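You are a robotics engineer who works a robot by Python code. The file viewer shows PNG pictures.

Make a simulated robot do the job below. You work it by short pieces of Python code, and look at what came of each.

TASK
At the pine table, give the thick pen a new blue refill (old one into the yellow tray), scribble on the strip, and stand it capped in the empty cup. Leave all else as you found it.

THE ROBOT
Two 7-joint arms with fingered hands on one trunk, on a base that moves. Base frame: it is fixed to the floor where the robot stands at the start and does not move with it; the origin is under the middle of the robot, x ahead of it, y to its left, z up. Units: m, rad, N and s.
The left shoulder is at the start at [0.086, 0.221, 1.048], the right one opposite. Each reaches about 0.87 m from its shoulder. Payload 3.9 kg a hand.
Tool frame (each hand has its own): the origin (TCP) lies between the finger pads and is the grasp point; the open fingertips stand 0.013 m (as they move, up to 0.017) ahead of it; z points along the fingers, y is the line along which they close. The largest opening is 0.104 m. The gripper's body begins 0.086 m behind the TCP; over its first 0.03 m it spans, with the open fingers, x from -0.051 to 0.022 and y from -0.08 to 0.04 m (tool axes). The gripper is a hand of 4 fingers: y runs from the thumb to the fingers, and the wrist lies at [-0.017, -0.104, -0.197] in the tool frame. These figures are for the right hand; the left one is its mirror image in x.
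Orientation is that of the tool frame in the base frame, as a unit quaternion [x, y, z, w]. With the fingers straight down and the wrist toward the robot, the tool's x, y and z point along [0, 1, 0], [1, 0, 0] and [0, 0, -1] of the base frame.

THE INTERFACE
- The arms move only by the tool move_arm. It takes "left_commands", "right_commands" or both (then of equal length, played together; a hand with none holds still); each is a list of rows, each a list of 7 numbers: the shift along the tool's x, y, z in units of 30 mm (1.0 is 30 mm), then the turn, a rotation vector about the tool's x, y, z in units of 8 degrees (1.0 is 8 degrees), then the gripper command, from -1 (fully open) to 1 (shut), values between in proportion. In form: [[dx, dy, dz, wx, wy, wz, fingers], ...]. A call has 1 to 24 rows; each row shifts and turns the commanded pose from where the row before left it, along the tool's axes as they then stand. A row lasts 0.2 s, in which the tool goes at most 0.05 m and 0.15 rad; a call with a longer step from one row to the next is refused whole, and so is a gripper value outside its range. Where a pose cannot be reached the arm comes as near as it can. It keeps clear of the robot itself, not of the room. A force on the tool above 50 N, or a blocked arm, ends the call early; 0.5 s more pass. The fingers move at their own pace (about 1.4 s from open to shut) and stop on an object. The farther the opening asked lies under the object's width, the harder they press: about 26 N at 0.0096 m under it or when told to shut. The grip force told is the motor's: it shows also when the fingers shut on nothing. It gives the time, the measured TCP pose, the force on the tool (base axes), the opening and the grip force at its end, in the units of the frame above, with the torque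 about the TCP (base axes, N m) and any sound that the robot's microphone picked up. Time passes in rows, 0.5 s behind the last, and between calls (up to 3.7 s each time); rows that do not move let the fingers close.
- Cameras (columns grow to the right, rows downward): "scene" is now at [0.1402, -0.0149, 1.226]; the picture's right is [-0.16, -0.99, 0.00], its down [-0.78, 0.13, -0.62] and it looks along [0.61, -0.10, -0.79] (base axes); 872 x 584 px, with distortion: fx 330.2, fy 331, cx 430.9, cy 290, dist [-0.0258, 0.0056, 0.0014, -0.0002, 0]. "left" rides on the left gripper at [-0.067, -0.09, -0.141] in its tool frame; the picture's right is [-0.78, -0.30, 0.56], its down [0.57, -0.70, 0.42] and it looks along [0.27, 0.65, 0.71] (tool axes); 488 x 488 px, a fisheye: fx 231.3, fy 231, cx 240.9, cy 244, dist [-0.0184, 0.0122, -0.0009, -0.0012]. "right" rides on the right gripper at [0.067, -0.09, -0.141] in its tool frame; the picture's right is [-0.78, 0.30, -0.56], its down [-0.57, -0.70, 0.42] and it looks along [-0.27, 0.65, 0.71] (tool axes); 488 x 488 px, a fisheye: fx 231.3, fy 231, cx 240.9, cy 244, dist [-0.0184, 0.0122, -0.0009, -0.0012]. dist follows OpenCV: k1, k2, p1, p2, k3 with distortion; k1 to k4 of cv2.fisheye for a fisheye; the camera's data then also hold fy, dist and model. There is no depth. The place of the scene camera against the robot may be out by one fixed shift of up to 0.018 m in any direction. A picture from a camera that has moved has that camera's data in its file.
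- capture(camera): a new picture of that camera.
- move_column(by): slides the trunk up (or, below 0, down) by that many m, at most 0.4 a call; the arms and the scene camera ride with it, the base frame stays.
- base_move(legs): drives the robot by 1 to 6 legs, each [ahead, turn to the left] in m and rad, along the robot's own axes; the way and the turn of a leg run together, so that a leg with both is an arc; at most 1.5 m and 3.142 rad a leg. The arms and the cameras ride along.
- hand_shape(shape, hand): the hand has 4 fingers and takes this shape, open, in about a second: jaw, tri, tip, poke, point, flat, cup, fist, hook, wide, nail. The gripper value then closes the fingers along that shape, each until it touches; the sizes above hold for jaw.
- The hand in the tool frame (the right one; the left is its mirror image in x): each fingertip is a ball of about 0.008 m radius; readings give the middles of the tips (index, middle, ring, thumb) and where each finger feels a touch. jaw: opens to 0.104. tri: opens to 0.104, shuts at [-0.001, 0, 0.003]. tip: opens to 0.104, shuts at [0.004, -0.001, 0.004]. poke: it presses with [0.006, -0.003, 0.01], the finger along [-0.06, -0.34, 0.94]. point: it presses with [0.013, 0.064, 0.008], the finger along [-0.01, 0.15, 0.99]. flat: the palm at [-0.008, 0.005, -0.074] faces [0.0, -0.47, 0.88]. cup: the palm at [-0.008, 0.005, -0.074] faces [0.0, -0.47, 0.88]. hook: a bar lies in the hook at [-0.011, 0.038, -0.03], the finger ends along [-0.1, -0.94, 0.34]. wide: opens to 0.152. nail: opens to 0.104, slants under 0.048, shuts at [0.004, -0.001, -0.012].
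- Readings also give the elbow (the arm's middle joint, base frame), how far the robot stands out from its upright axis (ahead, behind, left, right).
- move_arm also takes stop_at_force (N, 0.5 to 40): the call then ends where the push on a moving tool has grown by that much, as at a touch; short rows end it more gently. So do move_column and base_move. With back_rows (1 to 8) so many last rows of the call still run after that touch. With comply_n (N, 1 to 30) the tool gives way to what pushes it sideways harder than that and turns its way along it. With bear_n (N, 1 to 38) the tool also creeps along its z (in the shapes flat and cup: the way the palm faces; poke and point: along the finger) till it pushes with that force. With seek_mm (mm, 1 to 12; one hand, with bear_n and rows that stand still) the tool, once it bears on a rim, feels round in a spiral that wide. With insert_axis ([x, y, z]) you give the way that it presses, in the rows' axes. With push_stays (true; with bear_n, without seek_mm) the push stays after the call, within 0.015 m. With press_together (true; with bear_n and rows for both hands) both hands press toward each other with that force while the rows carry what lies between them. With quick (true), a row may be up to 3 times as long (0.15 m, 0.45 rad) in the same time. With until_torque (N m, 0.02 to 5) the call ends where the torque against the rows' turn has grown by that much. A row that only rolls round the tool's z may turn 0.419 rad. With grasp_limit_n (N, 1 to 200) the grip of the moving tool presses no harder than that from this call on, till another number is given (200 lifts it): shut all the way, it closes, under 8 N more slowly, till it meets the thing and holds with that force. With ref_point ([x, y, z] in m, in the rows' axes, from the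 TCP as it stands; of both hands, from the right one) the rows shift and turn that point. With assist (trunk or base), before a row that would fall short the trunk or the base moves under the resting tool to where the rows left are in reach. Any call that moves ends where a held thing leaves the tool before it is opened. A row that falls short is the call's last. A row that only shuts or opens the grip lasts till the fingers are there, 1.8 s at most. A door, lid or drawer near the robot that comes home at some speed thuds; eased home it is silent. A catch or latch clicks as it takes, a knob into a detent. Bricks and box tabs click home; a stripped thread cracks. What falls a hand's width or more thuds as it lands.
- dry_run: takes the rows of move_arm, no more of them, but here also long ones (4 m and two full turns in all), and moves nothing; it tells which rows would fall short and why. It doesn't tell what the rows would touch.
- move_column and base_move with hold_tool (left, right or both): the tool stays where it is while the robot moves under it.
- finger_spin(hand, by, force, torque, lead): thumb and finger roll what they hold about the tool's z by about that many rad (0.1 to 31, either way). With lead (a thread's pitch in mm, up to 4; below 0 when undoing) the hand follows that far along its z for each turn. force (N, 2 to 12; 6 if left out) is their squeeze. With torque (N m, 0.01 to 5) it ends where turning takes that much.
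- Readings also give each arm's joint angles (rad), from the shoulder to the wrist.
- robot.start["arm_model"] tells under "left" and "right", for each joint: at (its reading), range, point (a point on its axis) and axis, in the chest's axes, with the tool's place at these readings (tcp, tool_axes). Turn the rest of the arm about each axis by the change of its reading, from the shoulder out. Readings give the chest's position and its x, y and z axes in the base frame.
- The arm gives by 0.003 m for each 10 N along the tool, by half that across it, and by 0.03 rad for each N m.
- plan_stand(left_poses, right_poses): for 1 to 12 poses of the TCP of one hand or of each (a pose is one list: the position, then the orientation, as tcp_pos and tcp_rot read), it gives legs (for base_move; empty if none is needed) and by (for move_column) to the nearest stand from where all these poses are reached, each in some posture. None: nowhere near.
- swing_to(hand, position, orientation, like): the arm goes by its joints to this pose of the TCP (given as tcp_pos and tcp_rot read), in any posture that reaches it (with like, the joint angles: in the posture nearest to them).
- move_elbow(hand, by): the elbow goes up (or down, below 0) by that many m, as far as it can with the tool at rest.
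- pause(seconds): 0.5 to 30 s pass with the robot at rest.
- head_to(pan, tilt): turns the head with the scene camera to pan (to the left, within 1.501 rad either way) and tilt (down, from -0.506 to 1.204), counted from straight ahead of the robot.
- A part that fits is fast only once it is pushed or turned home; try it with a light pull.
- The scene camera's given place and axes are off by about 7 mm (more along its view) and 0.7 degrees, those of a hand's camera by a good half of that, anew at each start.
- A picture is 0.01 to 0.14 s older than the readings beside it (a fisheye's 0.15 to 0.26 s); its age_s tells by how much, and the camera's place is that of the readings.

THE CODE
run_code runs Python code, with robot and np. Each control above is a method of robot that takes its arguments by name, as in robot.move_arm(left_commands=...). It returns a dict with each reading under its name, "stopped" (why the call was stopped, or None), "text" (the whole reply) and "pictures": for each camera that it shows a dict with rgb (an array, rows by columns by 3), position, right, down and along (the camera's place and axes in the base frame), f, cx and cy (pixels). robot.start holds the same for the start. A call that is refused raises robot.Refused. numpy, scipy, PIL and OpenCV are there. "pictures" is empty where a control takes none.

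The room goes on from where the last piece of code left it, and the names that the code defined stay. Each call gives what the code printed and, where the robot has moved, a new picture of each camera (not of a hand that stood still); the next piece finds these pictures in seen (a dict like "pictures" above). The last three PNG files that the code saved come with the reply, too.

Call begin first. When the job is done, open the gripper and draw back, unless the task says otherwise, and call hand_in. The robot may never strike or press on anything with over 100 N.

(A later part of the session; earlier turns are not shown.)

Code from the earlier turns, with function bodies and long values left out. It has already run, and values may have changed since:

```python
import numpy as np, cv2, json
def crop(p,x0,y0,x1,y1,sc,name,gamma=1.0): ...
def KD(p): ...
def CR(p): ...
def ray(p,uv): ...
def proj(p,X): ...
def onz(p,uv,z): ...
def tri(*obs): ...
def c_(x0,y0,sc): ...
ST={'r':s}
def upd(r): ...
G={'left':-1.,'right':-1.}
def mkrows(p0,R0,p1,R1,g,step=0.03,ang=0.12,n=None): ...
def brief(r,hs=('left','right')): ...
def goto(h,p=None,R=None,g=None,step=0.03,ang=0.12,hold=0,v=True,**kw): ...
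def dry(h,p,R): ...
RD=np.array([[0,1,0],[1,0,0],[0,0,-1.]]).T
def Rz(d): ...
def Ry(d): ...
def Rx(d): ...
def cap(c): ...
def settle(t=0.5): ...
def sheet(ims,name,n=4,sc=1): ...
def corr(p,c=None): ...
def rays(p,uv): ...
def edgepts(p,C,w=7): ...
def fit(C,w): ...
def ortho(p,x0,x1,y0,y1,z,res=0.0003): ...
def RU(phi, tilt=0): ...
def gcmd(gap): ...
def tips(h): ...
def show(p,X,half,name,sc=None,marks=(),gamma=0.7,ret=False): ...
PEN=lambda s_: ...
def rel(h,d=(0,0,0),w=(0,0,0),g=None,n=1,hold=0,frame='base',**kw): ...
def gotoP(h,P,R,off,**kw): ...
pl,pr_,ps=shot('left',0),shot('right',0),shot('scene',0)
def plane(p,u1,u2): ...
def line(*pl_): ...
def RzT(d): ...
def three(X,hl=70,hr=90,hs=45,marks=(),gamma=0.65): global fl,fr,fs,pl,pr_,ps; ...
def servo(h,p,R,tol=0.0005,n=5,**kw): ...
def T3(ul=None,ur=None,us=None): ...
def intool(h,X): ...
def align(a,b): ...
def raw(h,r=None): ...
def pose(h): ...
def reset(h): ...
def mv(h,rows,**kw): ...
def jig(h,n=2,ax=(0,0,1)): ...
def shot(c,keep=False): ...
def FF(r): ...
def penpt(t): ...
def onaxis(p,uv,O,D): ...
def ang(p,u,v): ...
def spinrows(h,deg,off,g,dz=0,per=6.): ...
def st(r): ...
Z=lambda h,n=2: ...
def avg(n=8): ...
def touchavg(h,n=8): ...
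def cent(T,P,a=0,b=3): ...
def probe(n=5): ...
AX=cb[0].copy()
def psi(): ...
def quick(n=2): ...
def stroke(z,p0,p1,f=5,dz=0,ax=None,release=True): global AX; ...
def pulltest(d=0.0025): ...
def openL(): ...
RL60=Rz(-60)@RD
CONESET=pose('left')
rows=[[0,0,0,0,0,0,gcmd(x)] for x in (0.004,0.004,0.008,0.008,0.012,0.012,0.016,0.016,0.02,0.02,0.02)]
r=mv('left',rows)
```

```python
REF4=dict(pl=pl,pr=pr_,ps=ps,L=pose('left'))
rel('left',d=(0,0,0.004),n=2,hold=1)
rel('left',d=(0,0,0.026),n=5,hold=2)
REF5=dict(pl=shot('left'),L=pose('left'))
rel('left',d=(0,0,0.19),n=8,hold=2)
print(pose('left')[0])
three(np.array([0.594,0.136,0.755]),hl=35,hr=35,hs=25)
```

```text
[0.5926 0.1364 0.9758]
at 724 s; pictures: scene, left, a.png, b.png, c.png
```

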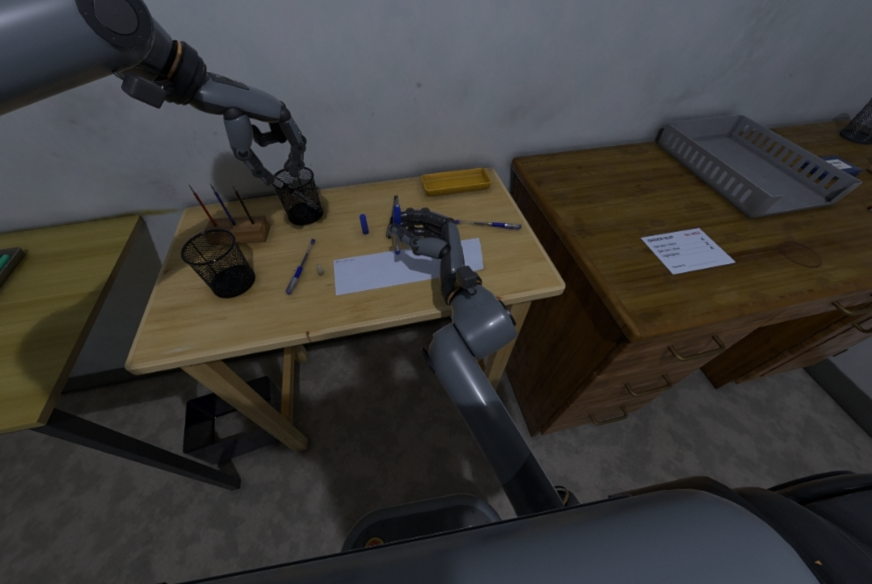

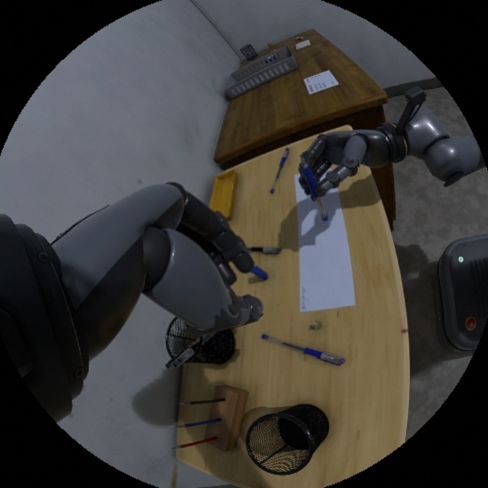

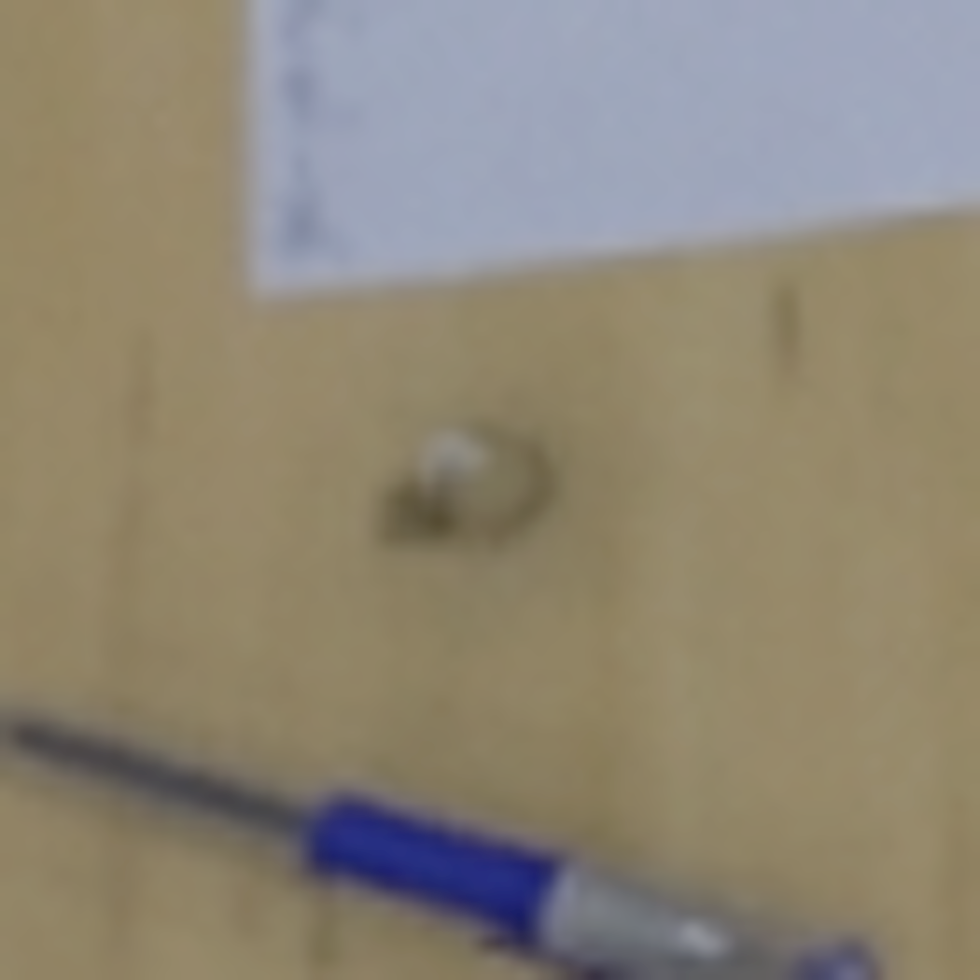

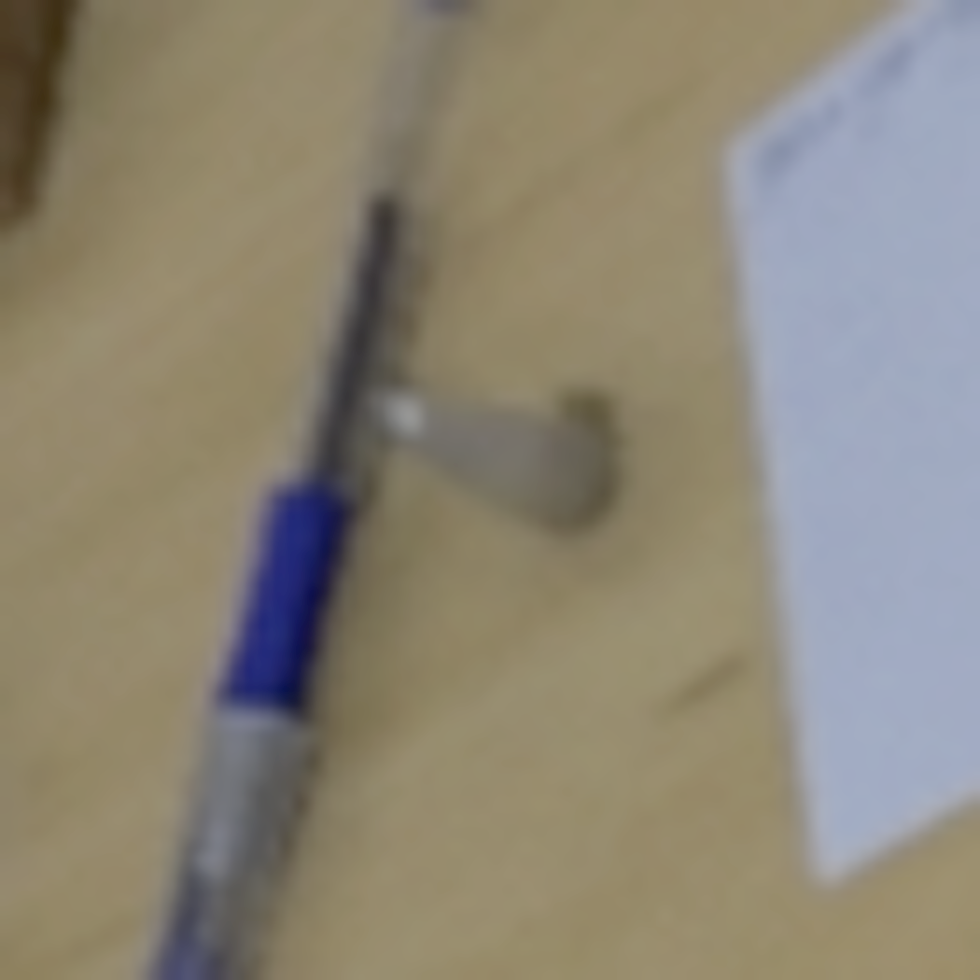

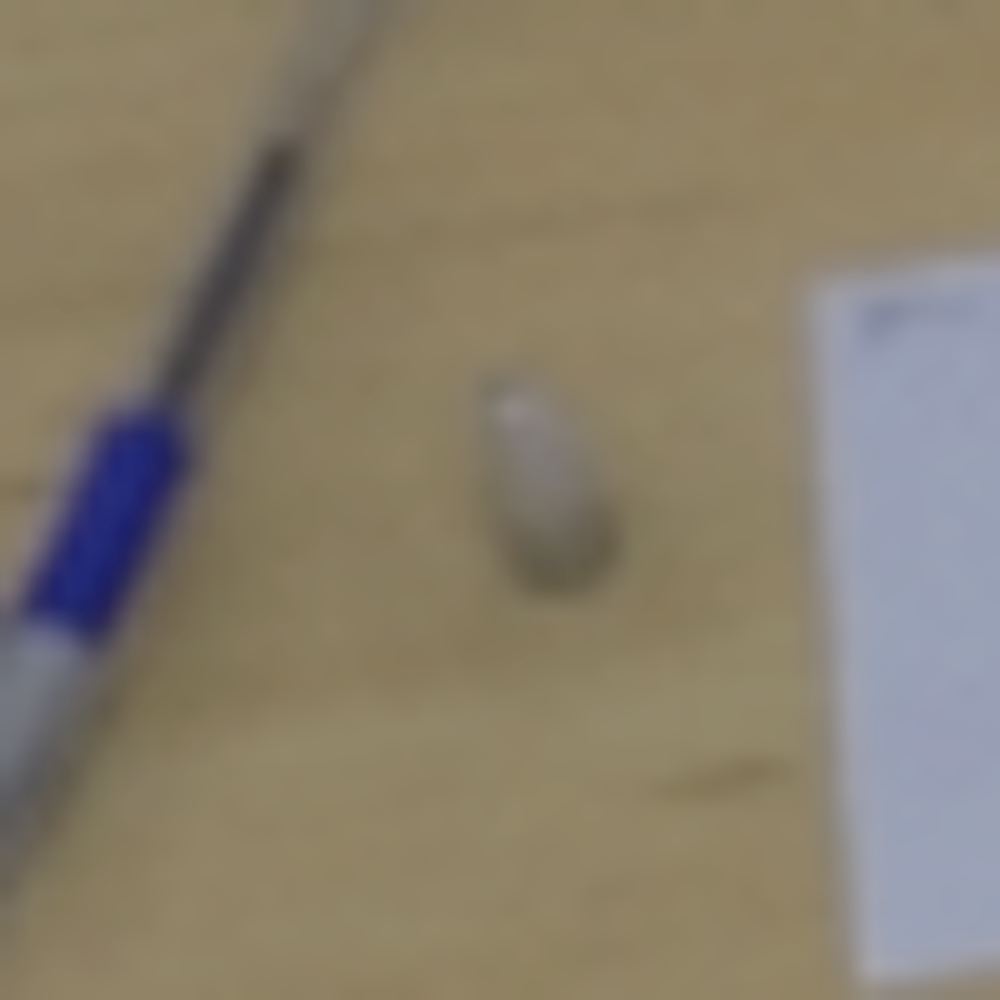

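```python
VA=(pl,pr_,ps)
three(np.array([0.72,0.32,0.82]),hl=50,hr=50,hs=50)
pL,RLc=pose('left')
for gp in (0.01,0.005,None):
    g=1 if gp is None else gcmd(gp)
    r=mv('left',[[0,0,0,0,0,0,g]]*5,grasp_limit_n=5); G['left']=g
    print(gp,[l for l in r['text'].split('\n') if 'left' in l and ('tips' in l or 'touch' in l or 'opening' in l or 'grip' in l)])
r=mv('left',[[0,0,0,0,0,0,gcmd(0.02)]]*3); G['left']=gcmd(0.02)
```

```text
0.01 ['left_grip_force: 0.0', 'left_fingertips: [[-0.0075, 0.0124, 0.0037], [0.0108, 0.0126, 0.0045], [0.03, -0.0071, -0.0534], [0.001, -0.0133, 0.003]]']
0.005 ['left_grip_force: 0.1', 'left_fingertips: [[-0.008, 0.01, 0.0042], [0.0113, 0.0117, 0.0033], [0.03, -0.0071, -0.0534], [-0.0003, -0.0112, 0.0021]]']
None ['left_grip_force: 4.4', 'left_fingertips: [[-0.0068, 0.0047, 0.0045], [0.0114, 0.0032, 0.0027], [0.03, -0.0057, -0.0613], [0.0007, -0.0058, 0.0036]]']
at 730 s; pictures: scene, a.png, b.png, c.png
```

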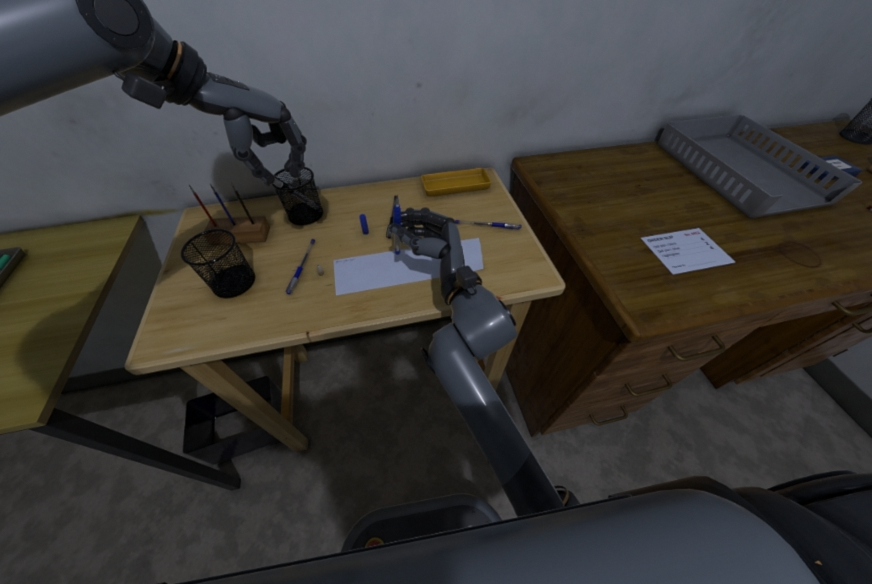

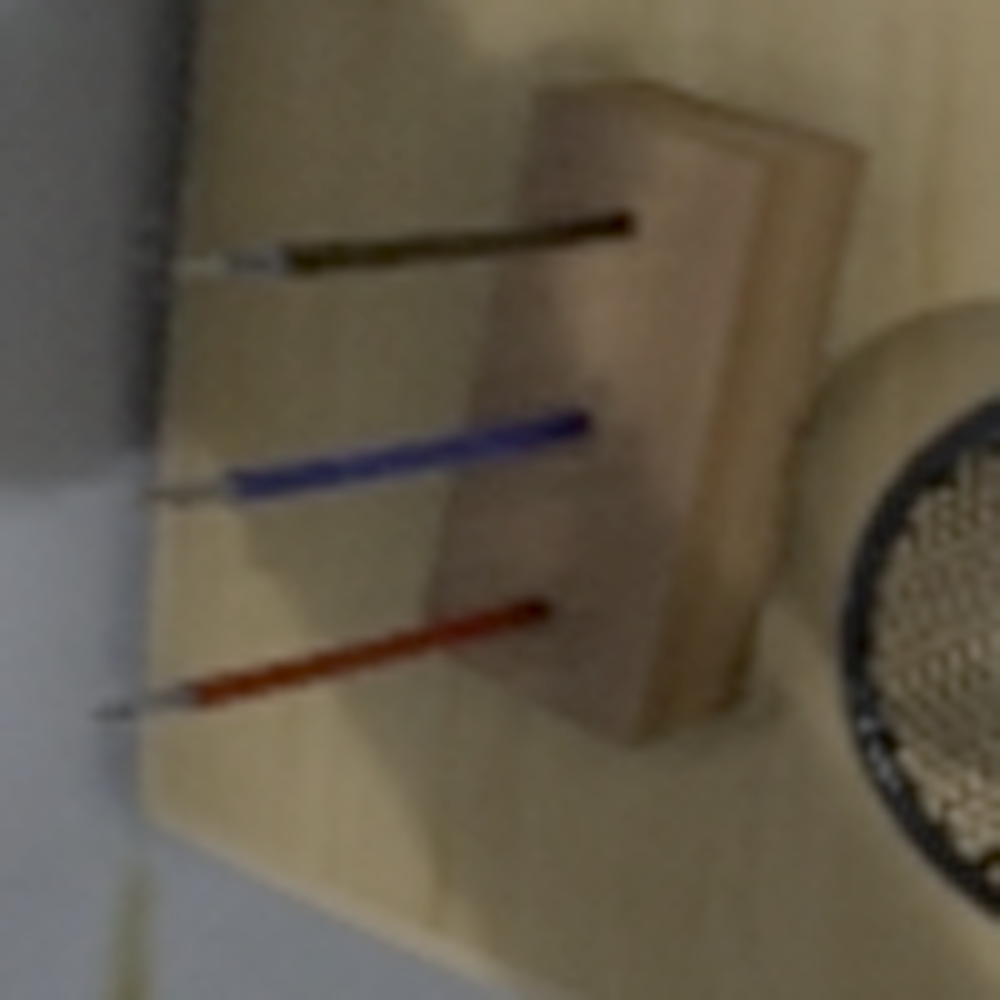

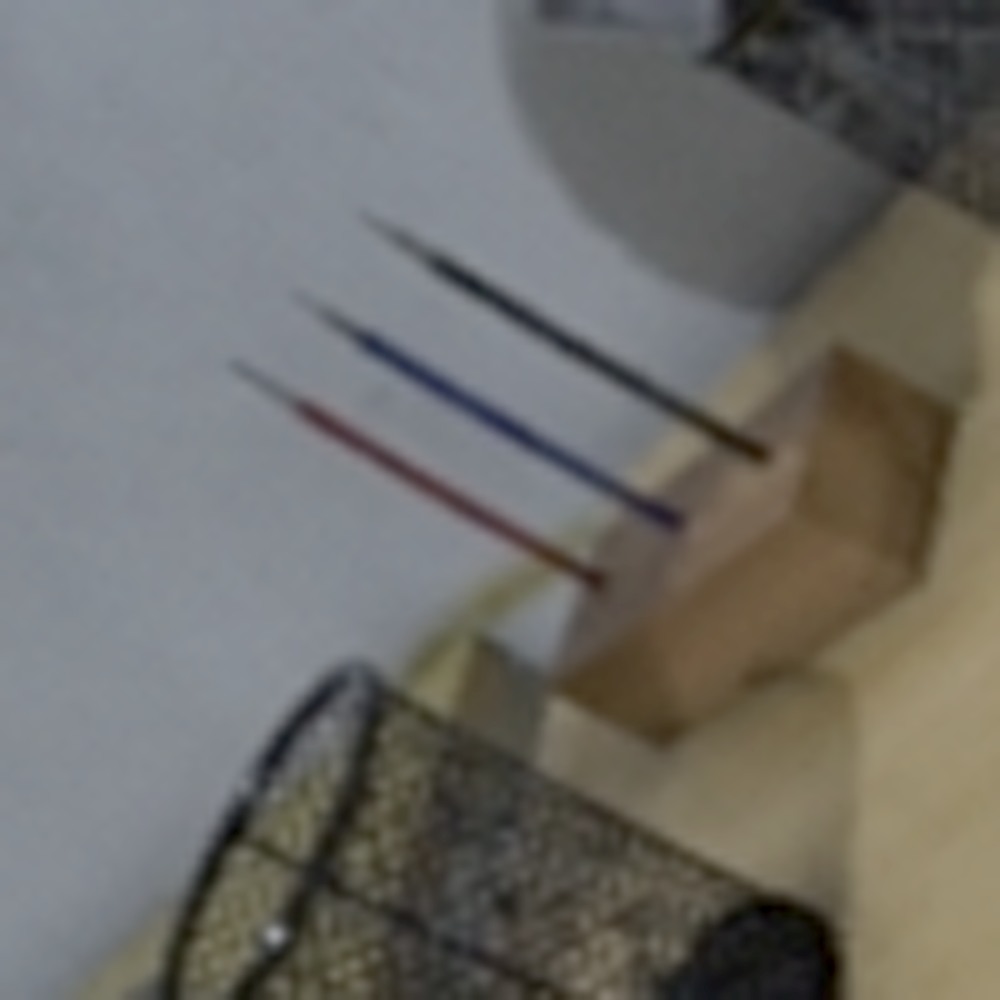

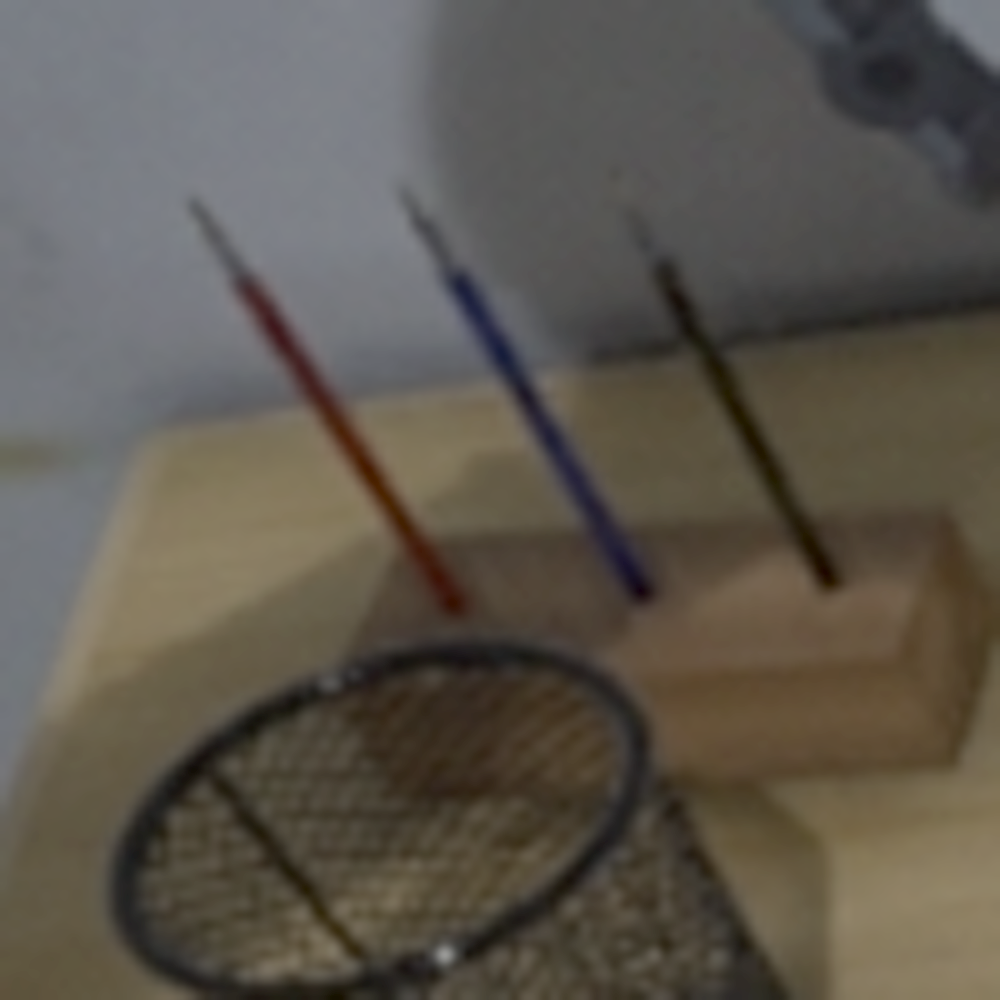

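```python
BL={}
for nm,(a,b,c) in dict(blue_top=((235,486),(362,342),(455,272)),blue_hole=((585,424),(680,522),(645,597)),red_top=((192,695),(300,405),(243,282)),red_hole=((545,608),(603,582),(457,610)),blk_top=((288,261),(432,262),(663,262)),blk_hole=((630,222),(765,456),(832,585))).items():
    BL[nm]=T3(a,b,c); print(nm,BL[nm],T3(a,b,None))
r=upd(robot.hand_shape(shape='tip',hand='left')); G['left']=-1
import re,json
def ftips(r,h='left'):
    return np.array(r[h+'_fingertips'])
print([k for k in r.keys()])
for gp in (0.02,0.012,0.006,0.003,0.0):
    g=gcmd(gp)
    mv('left',[[0,0,0,0,0,0,g]],grasp_limit_n=5); G['left']=g
    A=[]
    for k in range(4):
        r=mv('left',[[0,0,0,0,0,0,g]]); A.append(ftips(r))
    A=np.mean(A,0)
    print(gp,round(g,3),A[0].round(4),A[3].round(4),'mid',((A[0]+A[3])/2).round(4),'d',np.linalg.norm(A[0]-A[3]).round(4),'middle',A[1].round(3))
r=mv('left',[[0,0,0,0,0,0,gcmd(0.02)]]); G['left']=gcmd(0.02)
```

```text
blue_top (array([0.7352, 0.3139, 0.864 ]), array([1. , 0.5, 1.2])) (array([0.7357, 0.3148, 0.8641]), array([0.4, 0.4]))
blue_hole (array([0.7364, 0.3146, 0.7814]), array([1.6, 1.6, 1.3])) (array([0.7368, 0.3153, 0.7817]), array([1.4, 1.4]))
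red_top (array([0.7391, 0.3539, 0.8641]), array([0.9, 1.2, 0.8])) (array([0.7394, 0.3542, 0.8644]), array([1., 1.]))
red_hole (array([0.7388, 0.3538, 0.7816]), array([1.4, 1.6, 1.2])) (array([0.7392, 0.3544, 0.7819]), array([1.4, 1.4]))
blk_top (array([0.7316, 0.274 , 0.864 ]), array([1.5, 1.3, 1.4])) (array([0.7321, 0.2748, 0.8643]), array([1.1, 1.1]))
blk_hole (array([0.7328, 0.2744, 0.7817]), array([1.1, 1.3, 0.9])) (array([0.733 , 0.2748, 0.782 ]), array([1.1, 1.1]))
['stopped', 'text', 'time', 'left_tcp_pos', 'left_tcp_rot', 'left_contact_force', 'left_torque', 'left_finger_gap', 'left_grip_force', 'left_shape', 'left_fingertips', 'left_joint angles', 'left_elbow', 'right_tcp_pos', 'right_tcp_rot', 'right_contact_force', 'right_torque', 'right_finger_gap', 'right_grip_force', 'right_shape', 'right_fingertips', 'right_touch', 'right_joint angles', 'right_elbow', 'trunk travel left (down, up)', 'robot x, y, heading', 'stands out', 'chest position', 'chest axes', 'head pan, tilt', 'pictures']
0.02 0.615 [-0.0077  0.0168  0.0041] [ 0.0001 -0.0172  0.0029] mid [-0.0038 -0.0002  0.0035] d 0.035 middle [ 0.011 -0.004 -0.046]
0.012 0.769 [-0.0077  0.0133  0.0048] [-0.0001 -0.0148  0.0028] mid [-0.0039 -0.0008  0.0038] d 0.0292 middle [ 0.011 -0.004 -0.046]
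0.006 0.885 [-0.0084  0.0107  0.0046] [ 0.0002 -0.0122  0.0038] mid [-0.0041 -0.0008  0.0042] d 0.0245 middle [ 0.011 -0.004 -0.046]
0.003 0.942 [-0.0073  0.0093  0.0038] [ 0.0002 -0.0105  0.0032] mid [-0.0036 -0.0006  0.0035] d 0.0212 middle [ 0.01  -0.002 -0.046]
0.0 1.0 [-0.0068  0.0039  0.0036] [ 0.0011 -0.0047  0.0023] mid [-0.0028 -0.0004  0.003 ] d 0.0117 middle [ 0.012 -0.002 -0.056]
at 745 s; pictures: scene
```

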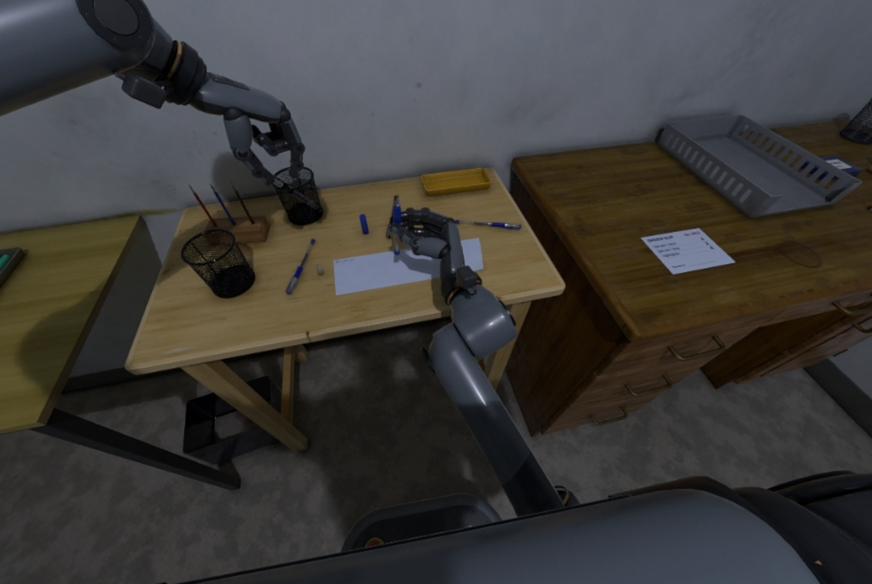

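```python
offT=np.array([-0.0037,-0.0006,0.0037])
G['left']=gcmd(0.016)
gotoP('left',np.array([AX[0],AX[1],0.975]),RL60,offT,step=0.025,hold=2,v=False)
gotoP('left',np.array([AX[0],AX[1],0.9285]),RL60,offT,step=0.006,hold=2,stop_at_force=2)
jig('left',3)
print(pose('left')[0]+RL60@offT)
three(np.array([AX[0],AX[1],0.9285]),hl=35,hr=40,hs=20,marks=[np.array([AX[0],AX[1],0.9285])])
```

```text
left p [ 0.5628 -0.0294  0.9332] q [0.966, 0.26, 0.001, -0.003] F [0.0, 0.1, 0.8] T [0.01, 0.0, 0.0] gap 0.0172 gf 0.1
  > left_mean force: [0.21, -0.22, 0.14]
  > right_mean force: [-0.32, 0.12, -0.27]
  > right_touch: [[0.0084, 0.0072, 0.0027], [-0.012, 0.005, 0.0037], [-0.0288, 0.0016, 0.0035], [0.0007, -0.0064, 0.0033]]
  > left joints allow a turn about the tool's z of: [1.92, -3.142]
   err mm [-0.5712 -0.4767  0.4276] deg 0.16
[ 0.5608 -0.031   0.9283]
at 752 s; pictures: scene, left, a.png, b.png, c.png
```

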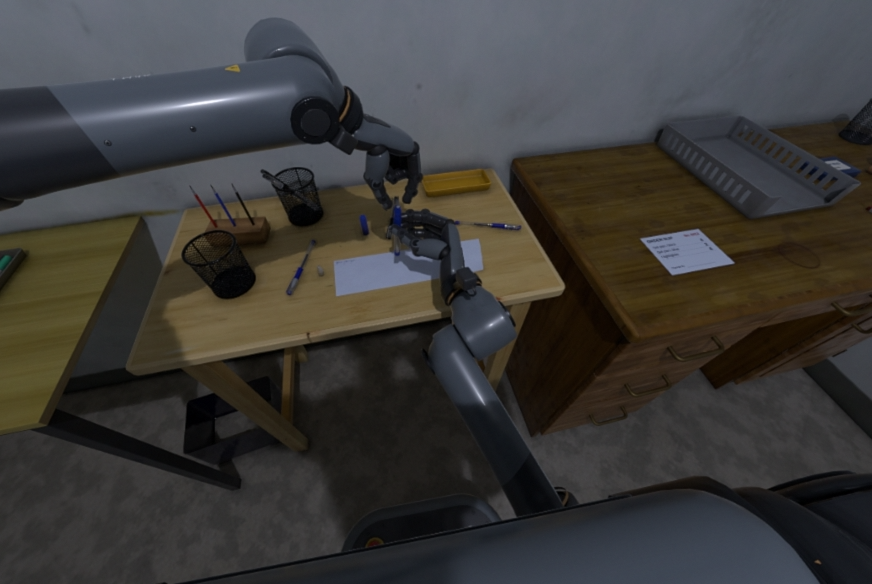

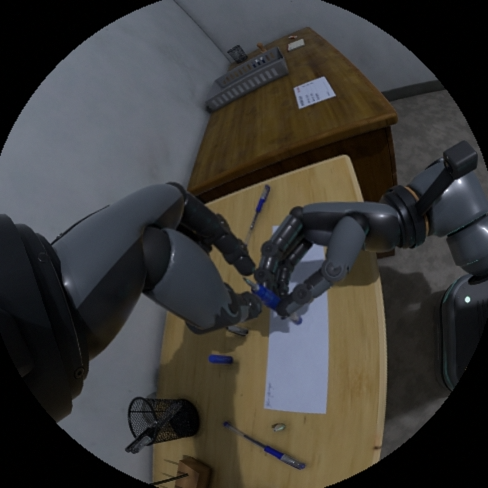

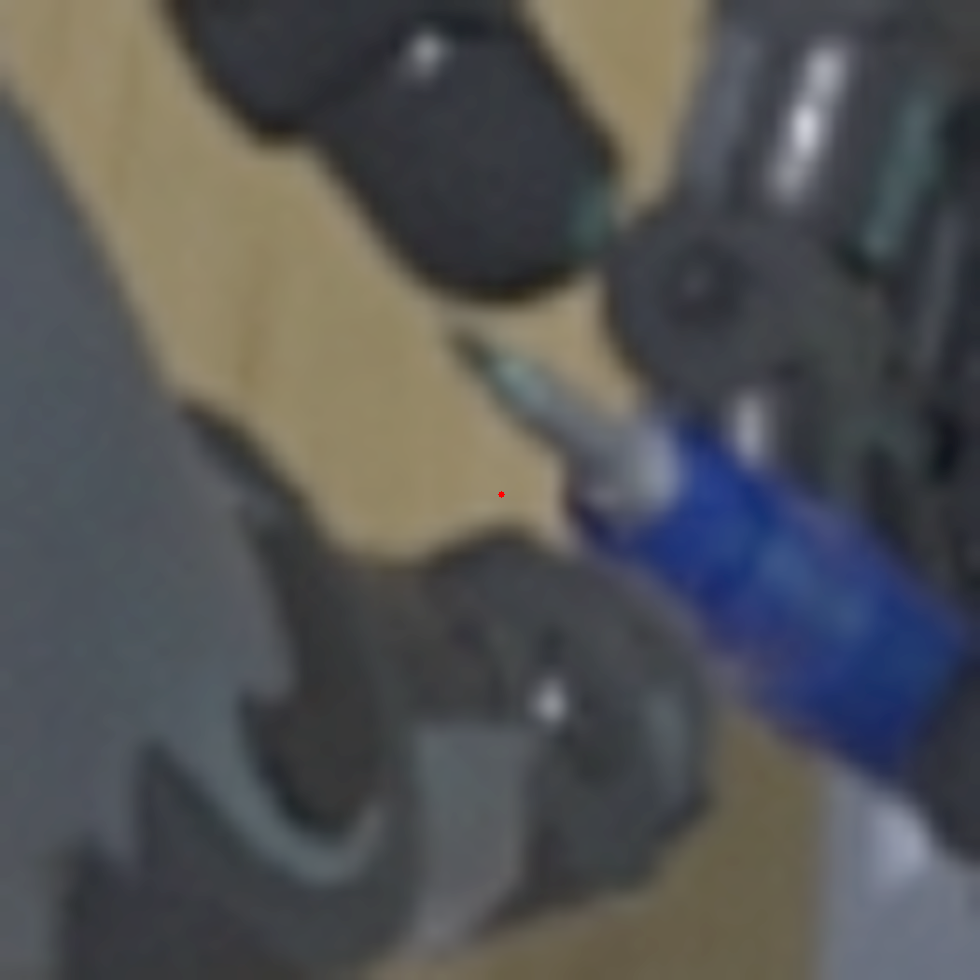

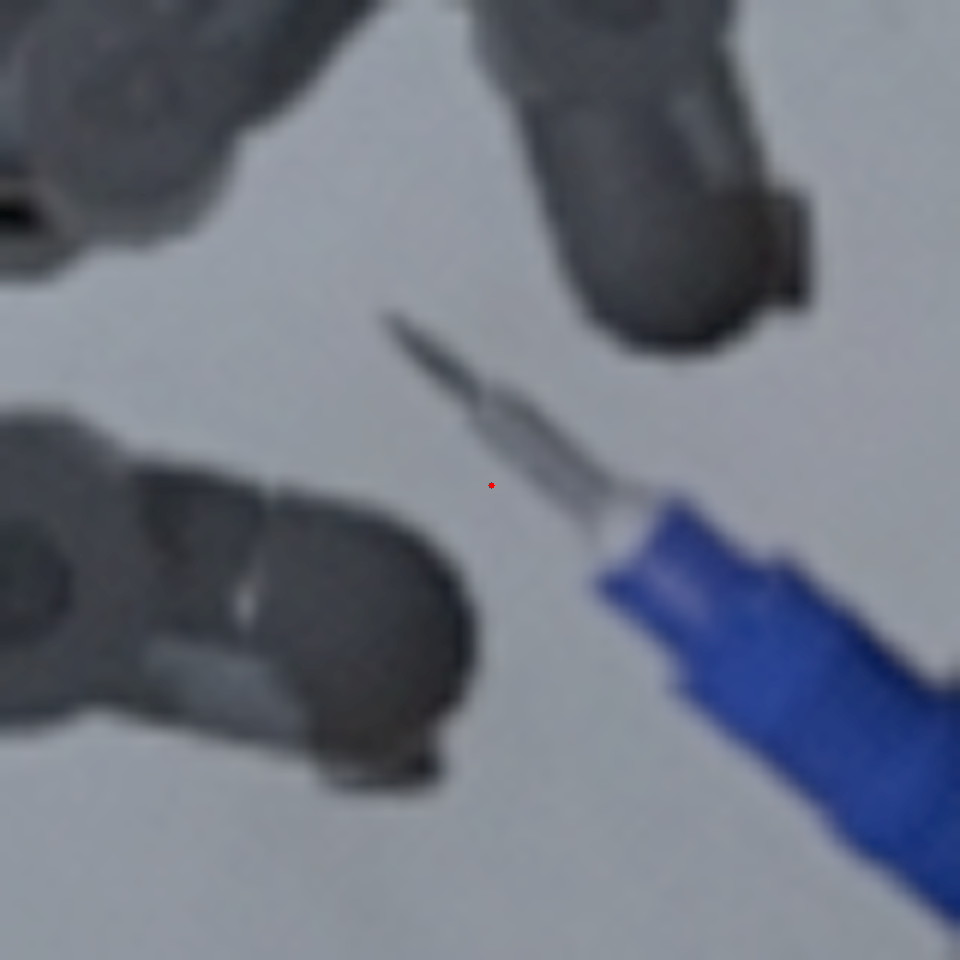

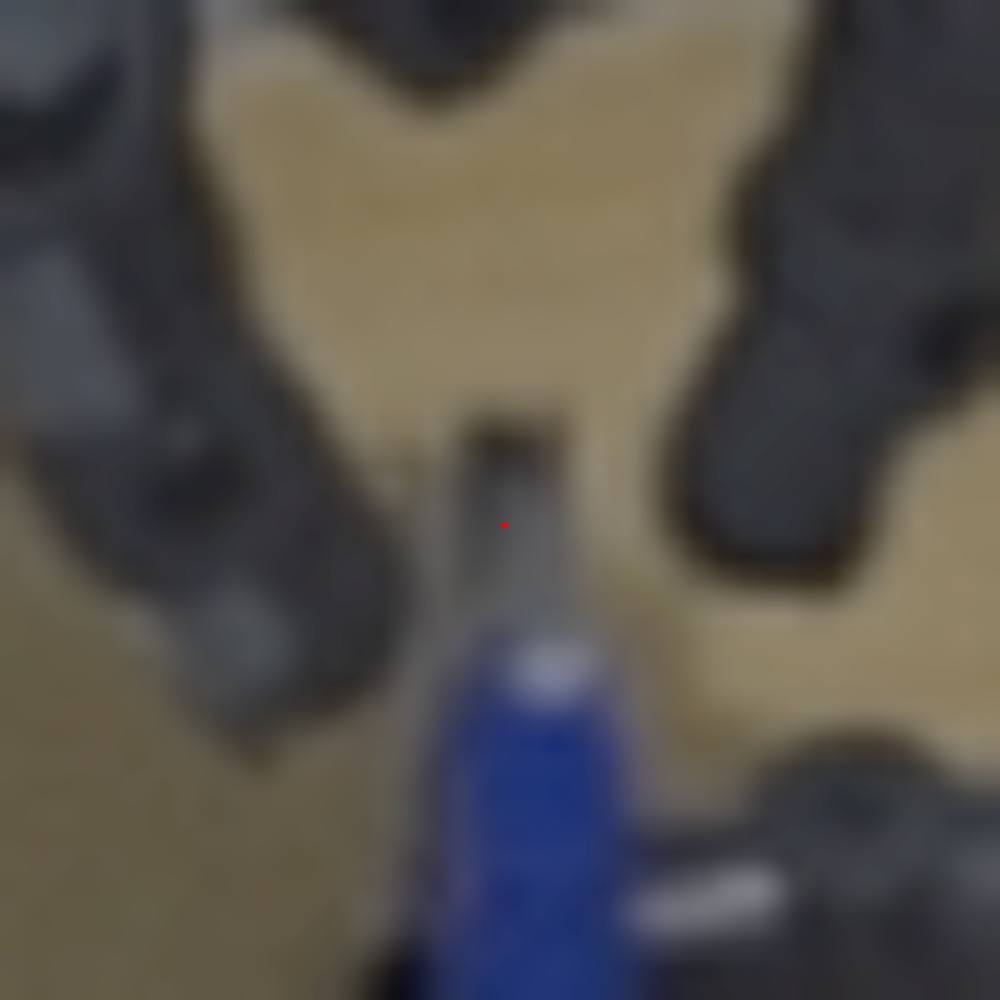

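```python
I_=T3((497,195),(678,255))[0];Th_=T3((587,715),(362,630))[0]
n1=T3((530,393),(487,403))[0];n2=T3((615,462),(603,510))[0];tp=T3((452,333),(382,312))[0]
pL,RLc=pose('left')
for nm,X_ in dict(I=I_,Th=Th_,mid=(I_+Th_)/2,n1=n1,n2=n2,tp=tp).items(): print(nm,X_.round(4),(RLc.T@(X_-pL)).round(4))
print(ftips(ST['r']))
```

```text
I [ 0.564  -0.0477  0.9278] [-0.0093  0.0155  0.0041]
Th [ 0.5541 -0.0182  0.9291] [-0.0031 -0.0151  0.003 ]
mid [ 0.559  -0.033   0.9284] [-0.0062  0.0002  0.0035]
n1 [ 0.5578 -0.0346  0.9316] [-0.0081  0.001   0.0004]
n2 [ 0.558  -0.0335  0.922 ] [-0.0074  0.0002  0.0099]
tp [ 0.5574 -0.0352  0.9399] [-0.0087  0.0013 -0.008 ]
[[-0.0081  0.0145  0.0042]
 [ 0.0111 -0.0039 -0.0466]
 [ 0.0298 -0.0069 -0.0539]
 [-0.0002 -0.0171  0.002 ]]
at 752 s; pictures: none, as the robot has not moved
```

```python
rel('left',d=(-0.0014,0.0004,0.001),frame='tool',n=2,hold=1)
def gset(gp,n=3,lim=None,g=None):
    g=gcmd(gp) if g is None else g
    kw={} if lim is None else dict(grasp_limit_n=lim)
    r=mv('left',[[0,0,0,0,0,0,g]]*n,**kw); G['left']=g
    print('g',round(g,3),'gap',r['left_finger_gap'],'gf',r['left_grip_force'],[l for l in r['text'].split('\n') if l.startswith('left') and ('touch' in l or 'mean' in l or 'tips' in l)])
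    return r
gset(0.008,lim=4); gset(0.0042); gset(0.0007)
three(np.array([AX[0],AX[1]-0.003,0.9285]),hl=35,hr=40,hs=20)
```

```text
g 0.846 gap 0.0071 gf 0.0 ['left_mean force: [0.01, -0.18, 0.19]', 'left_fingertips: [[-0.0072, 0.0113, 0.0034], [0.0113, -0.0029, -0.046], [0.0298, -0.0069, -0.0539], [-0.0004, -0.0131, 0.003]]']
g 0.919 gap 0.0078 gf 3.5 ['left_mean force: [-0.19, 0.08, 0.0]', 'left_fingertips: [[-0.0063, 0.0075, 0.0025], [0.011, -0.0032, -0.0535], [0.0309, -0.0054, -0.0601], [-0.0002, -0.0081, 0.0024]]', 'left_touch: [[-0.0054, 0.0029, 0.0019], -, -, [-0.0025, -0.0027, 0.0017]]']
g 0.987 gap 0.0078 gf 3.9 ['left_mean force: [-0.16, 0.02, 0.08]', 'left_fingertips: [[-0.0063, 0.0075, 0.0025], [0.0117, -0.0033, -0.0538], [0.03, -0.0054, -0.0611], [-0.0002, -0.0081, 0.0024]]', 'left_touch: [[-0.0052, 0.0019, 0.0022], -, -, [-0.0034, -0.0023, 0.0027]]']
at 757 s; pictures: scene, left, a.png, b.png, c.png
```

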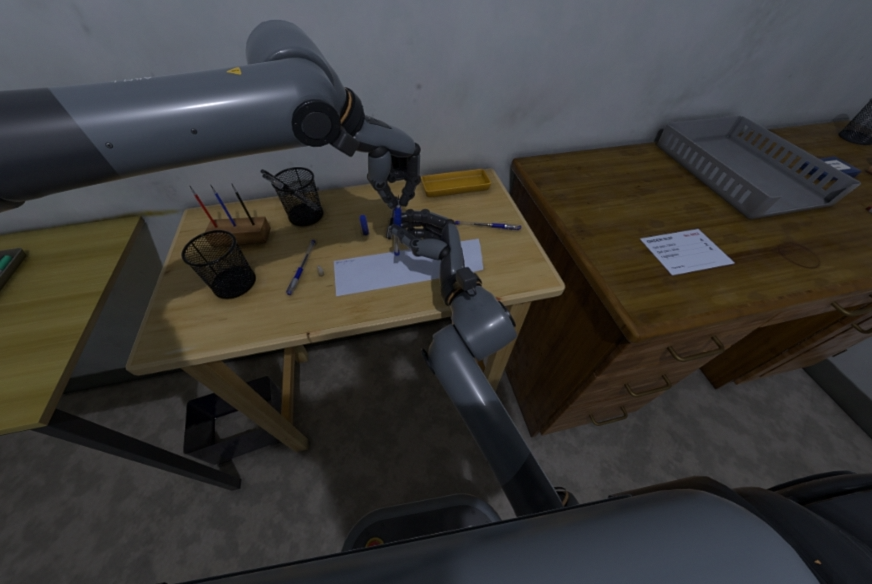

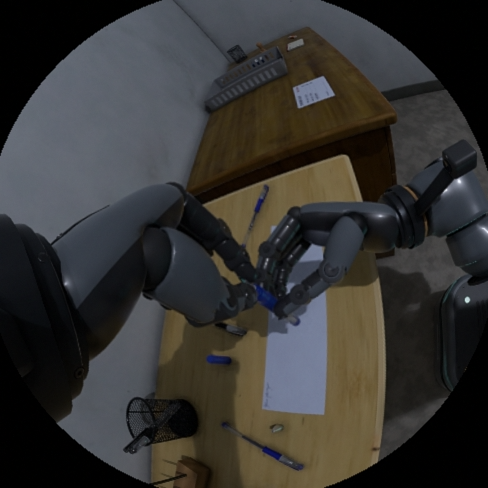

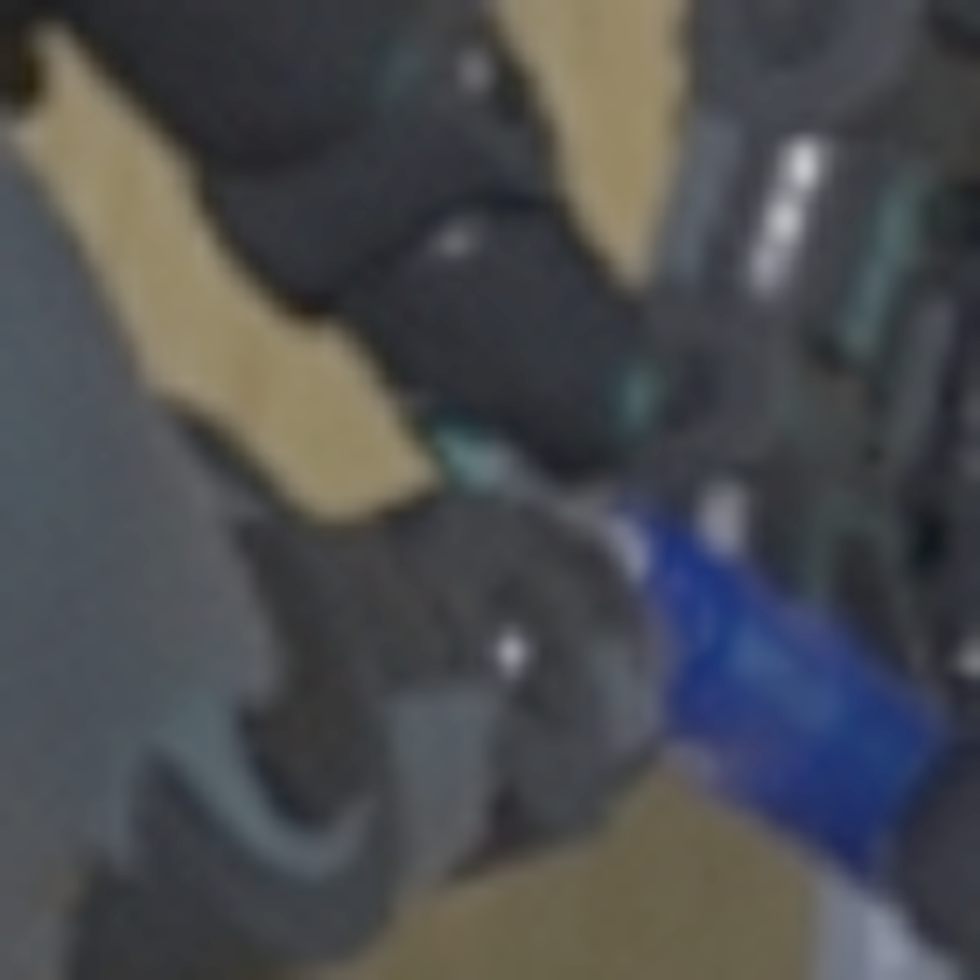

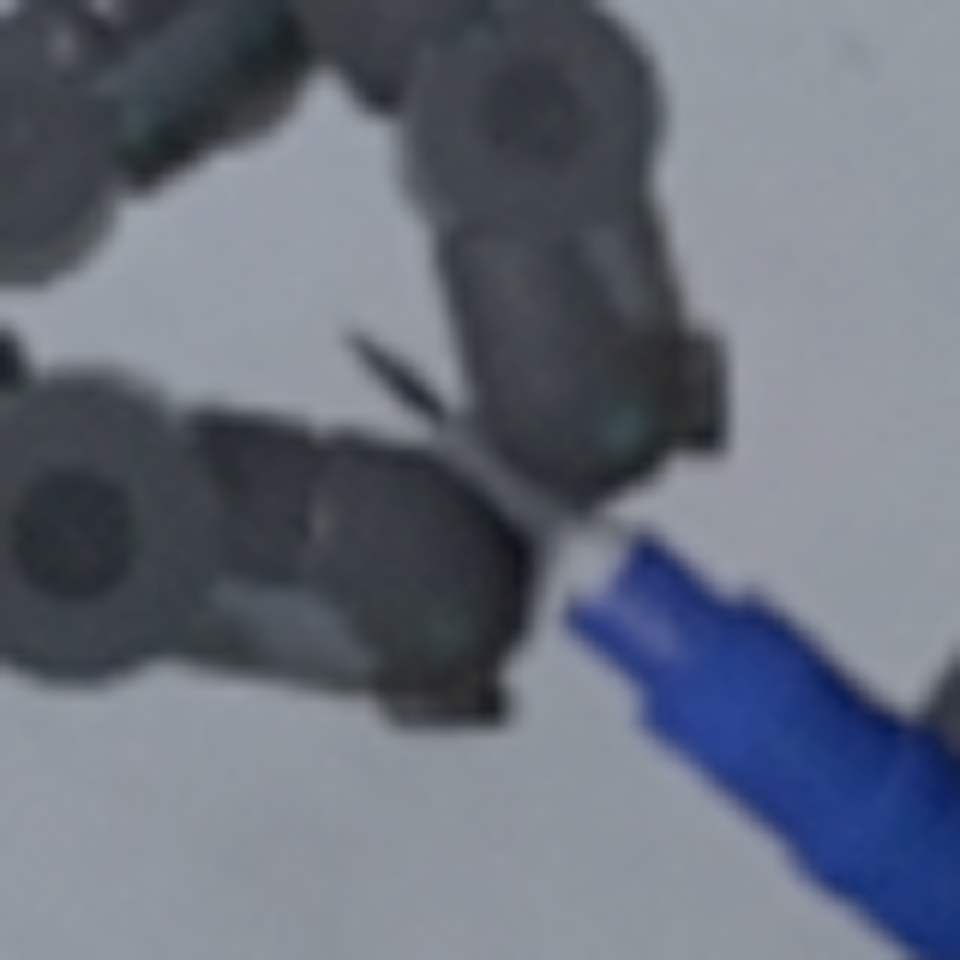

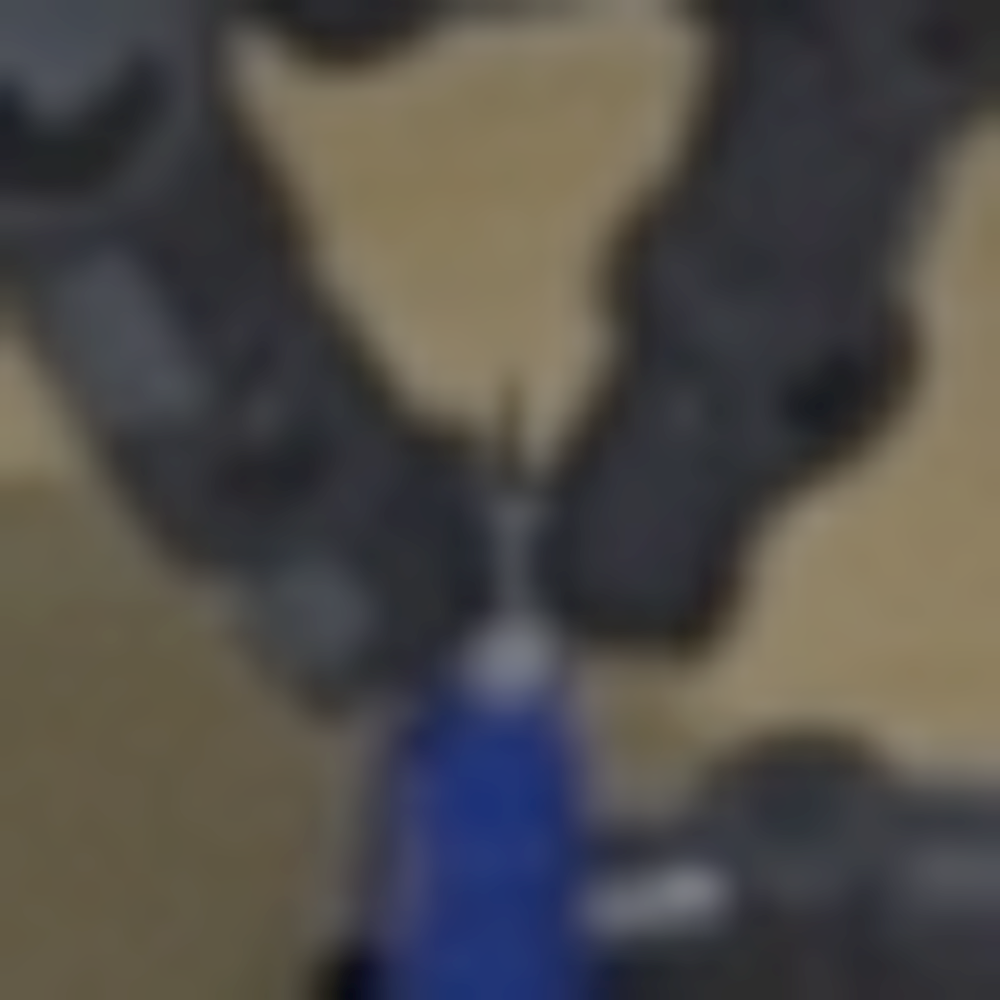

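```python
OLDGRIP=pose('left')
for dz in (0.003,0.007,0.01):
    r=rel('left',d=(0,0,dz),n=3,hold=1,stop_at_force=3)
    print(r['stopped'],quick(2))
three(np.array([AX[0],AX[1]-0.003,0.935]),hl=45,hr=50,hs=25)
```

```text
None (array([-0.0525,  0.08  ,  0.2325]), np.float64(0.01), 2)
None (array([-0.0375, -0.12  ,  0.0325]), np.float64(-0.012499999999999999), 2)
None (array([-0.045 ,  0.08  ,  0.0175]), np.float64(4.336808689942018e-19), 2)
at 763 s; pictures: scene, left, a.png, b.png, c.png
```

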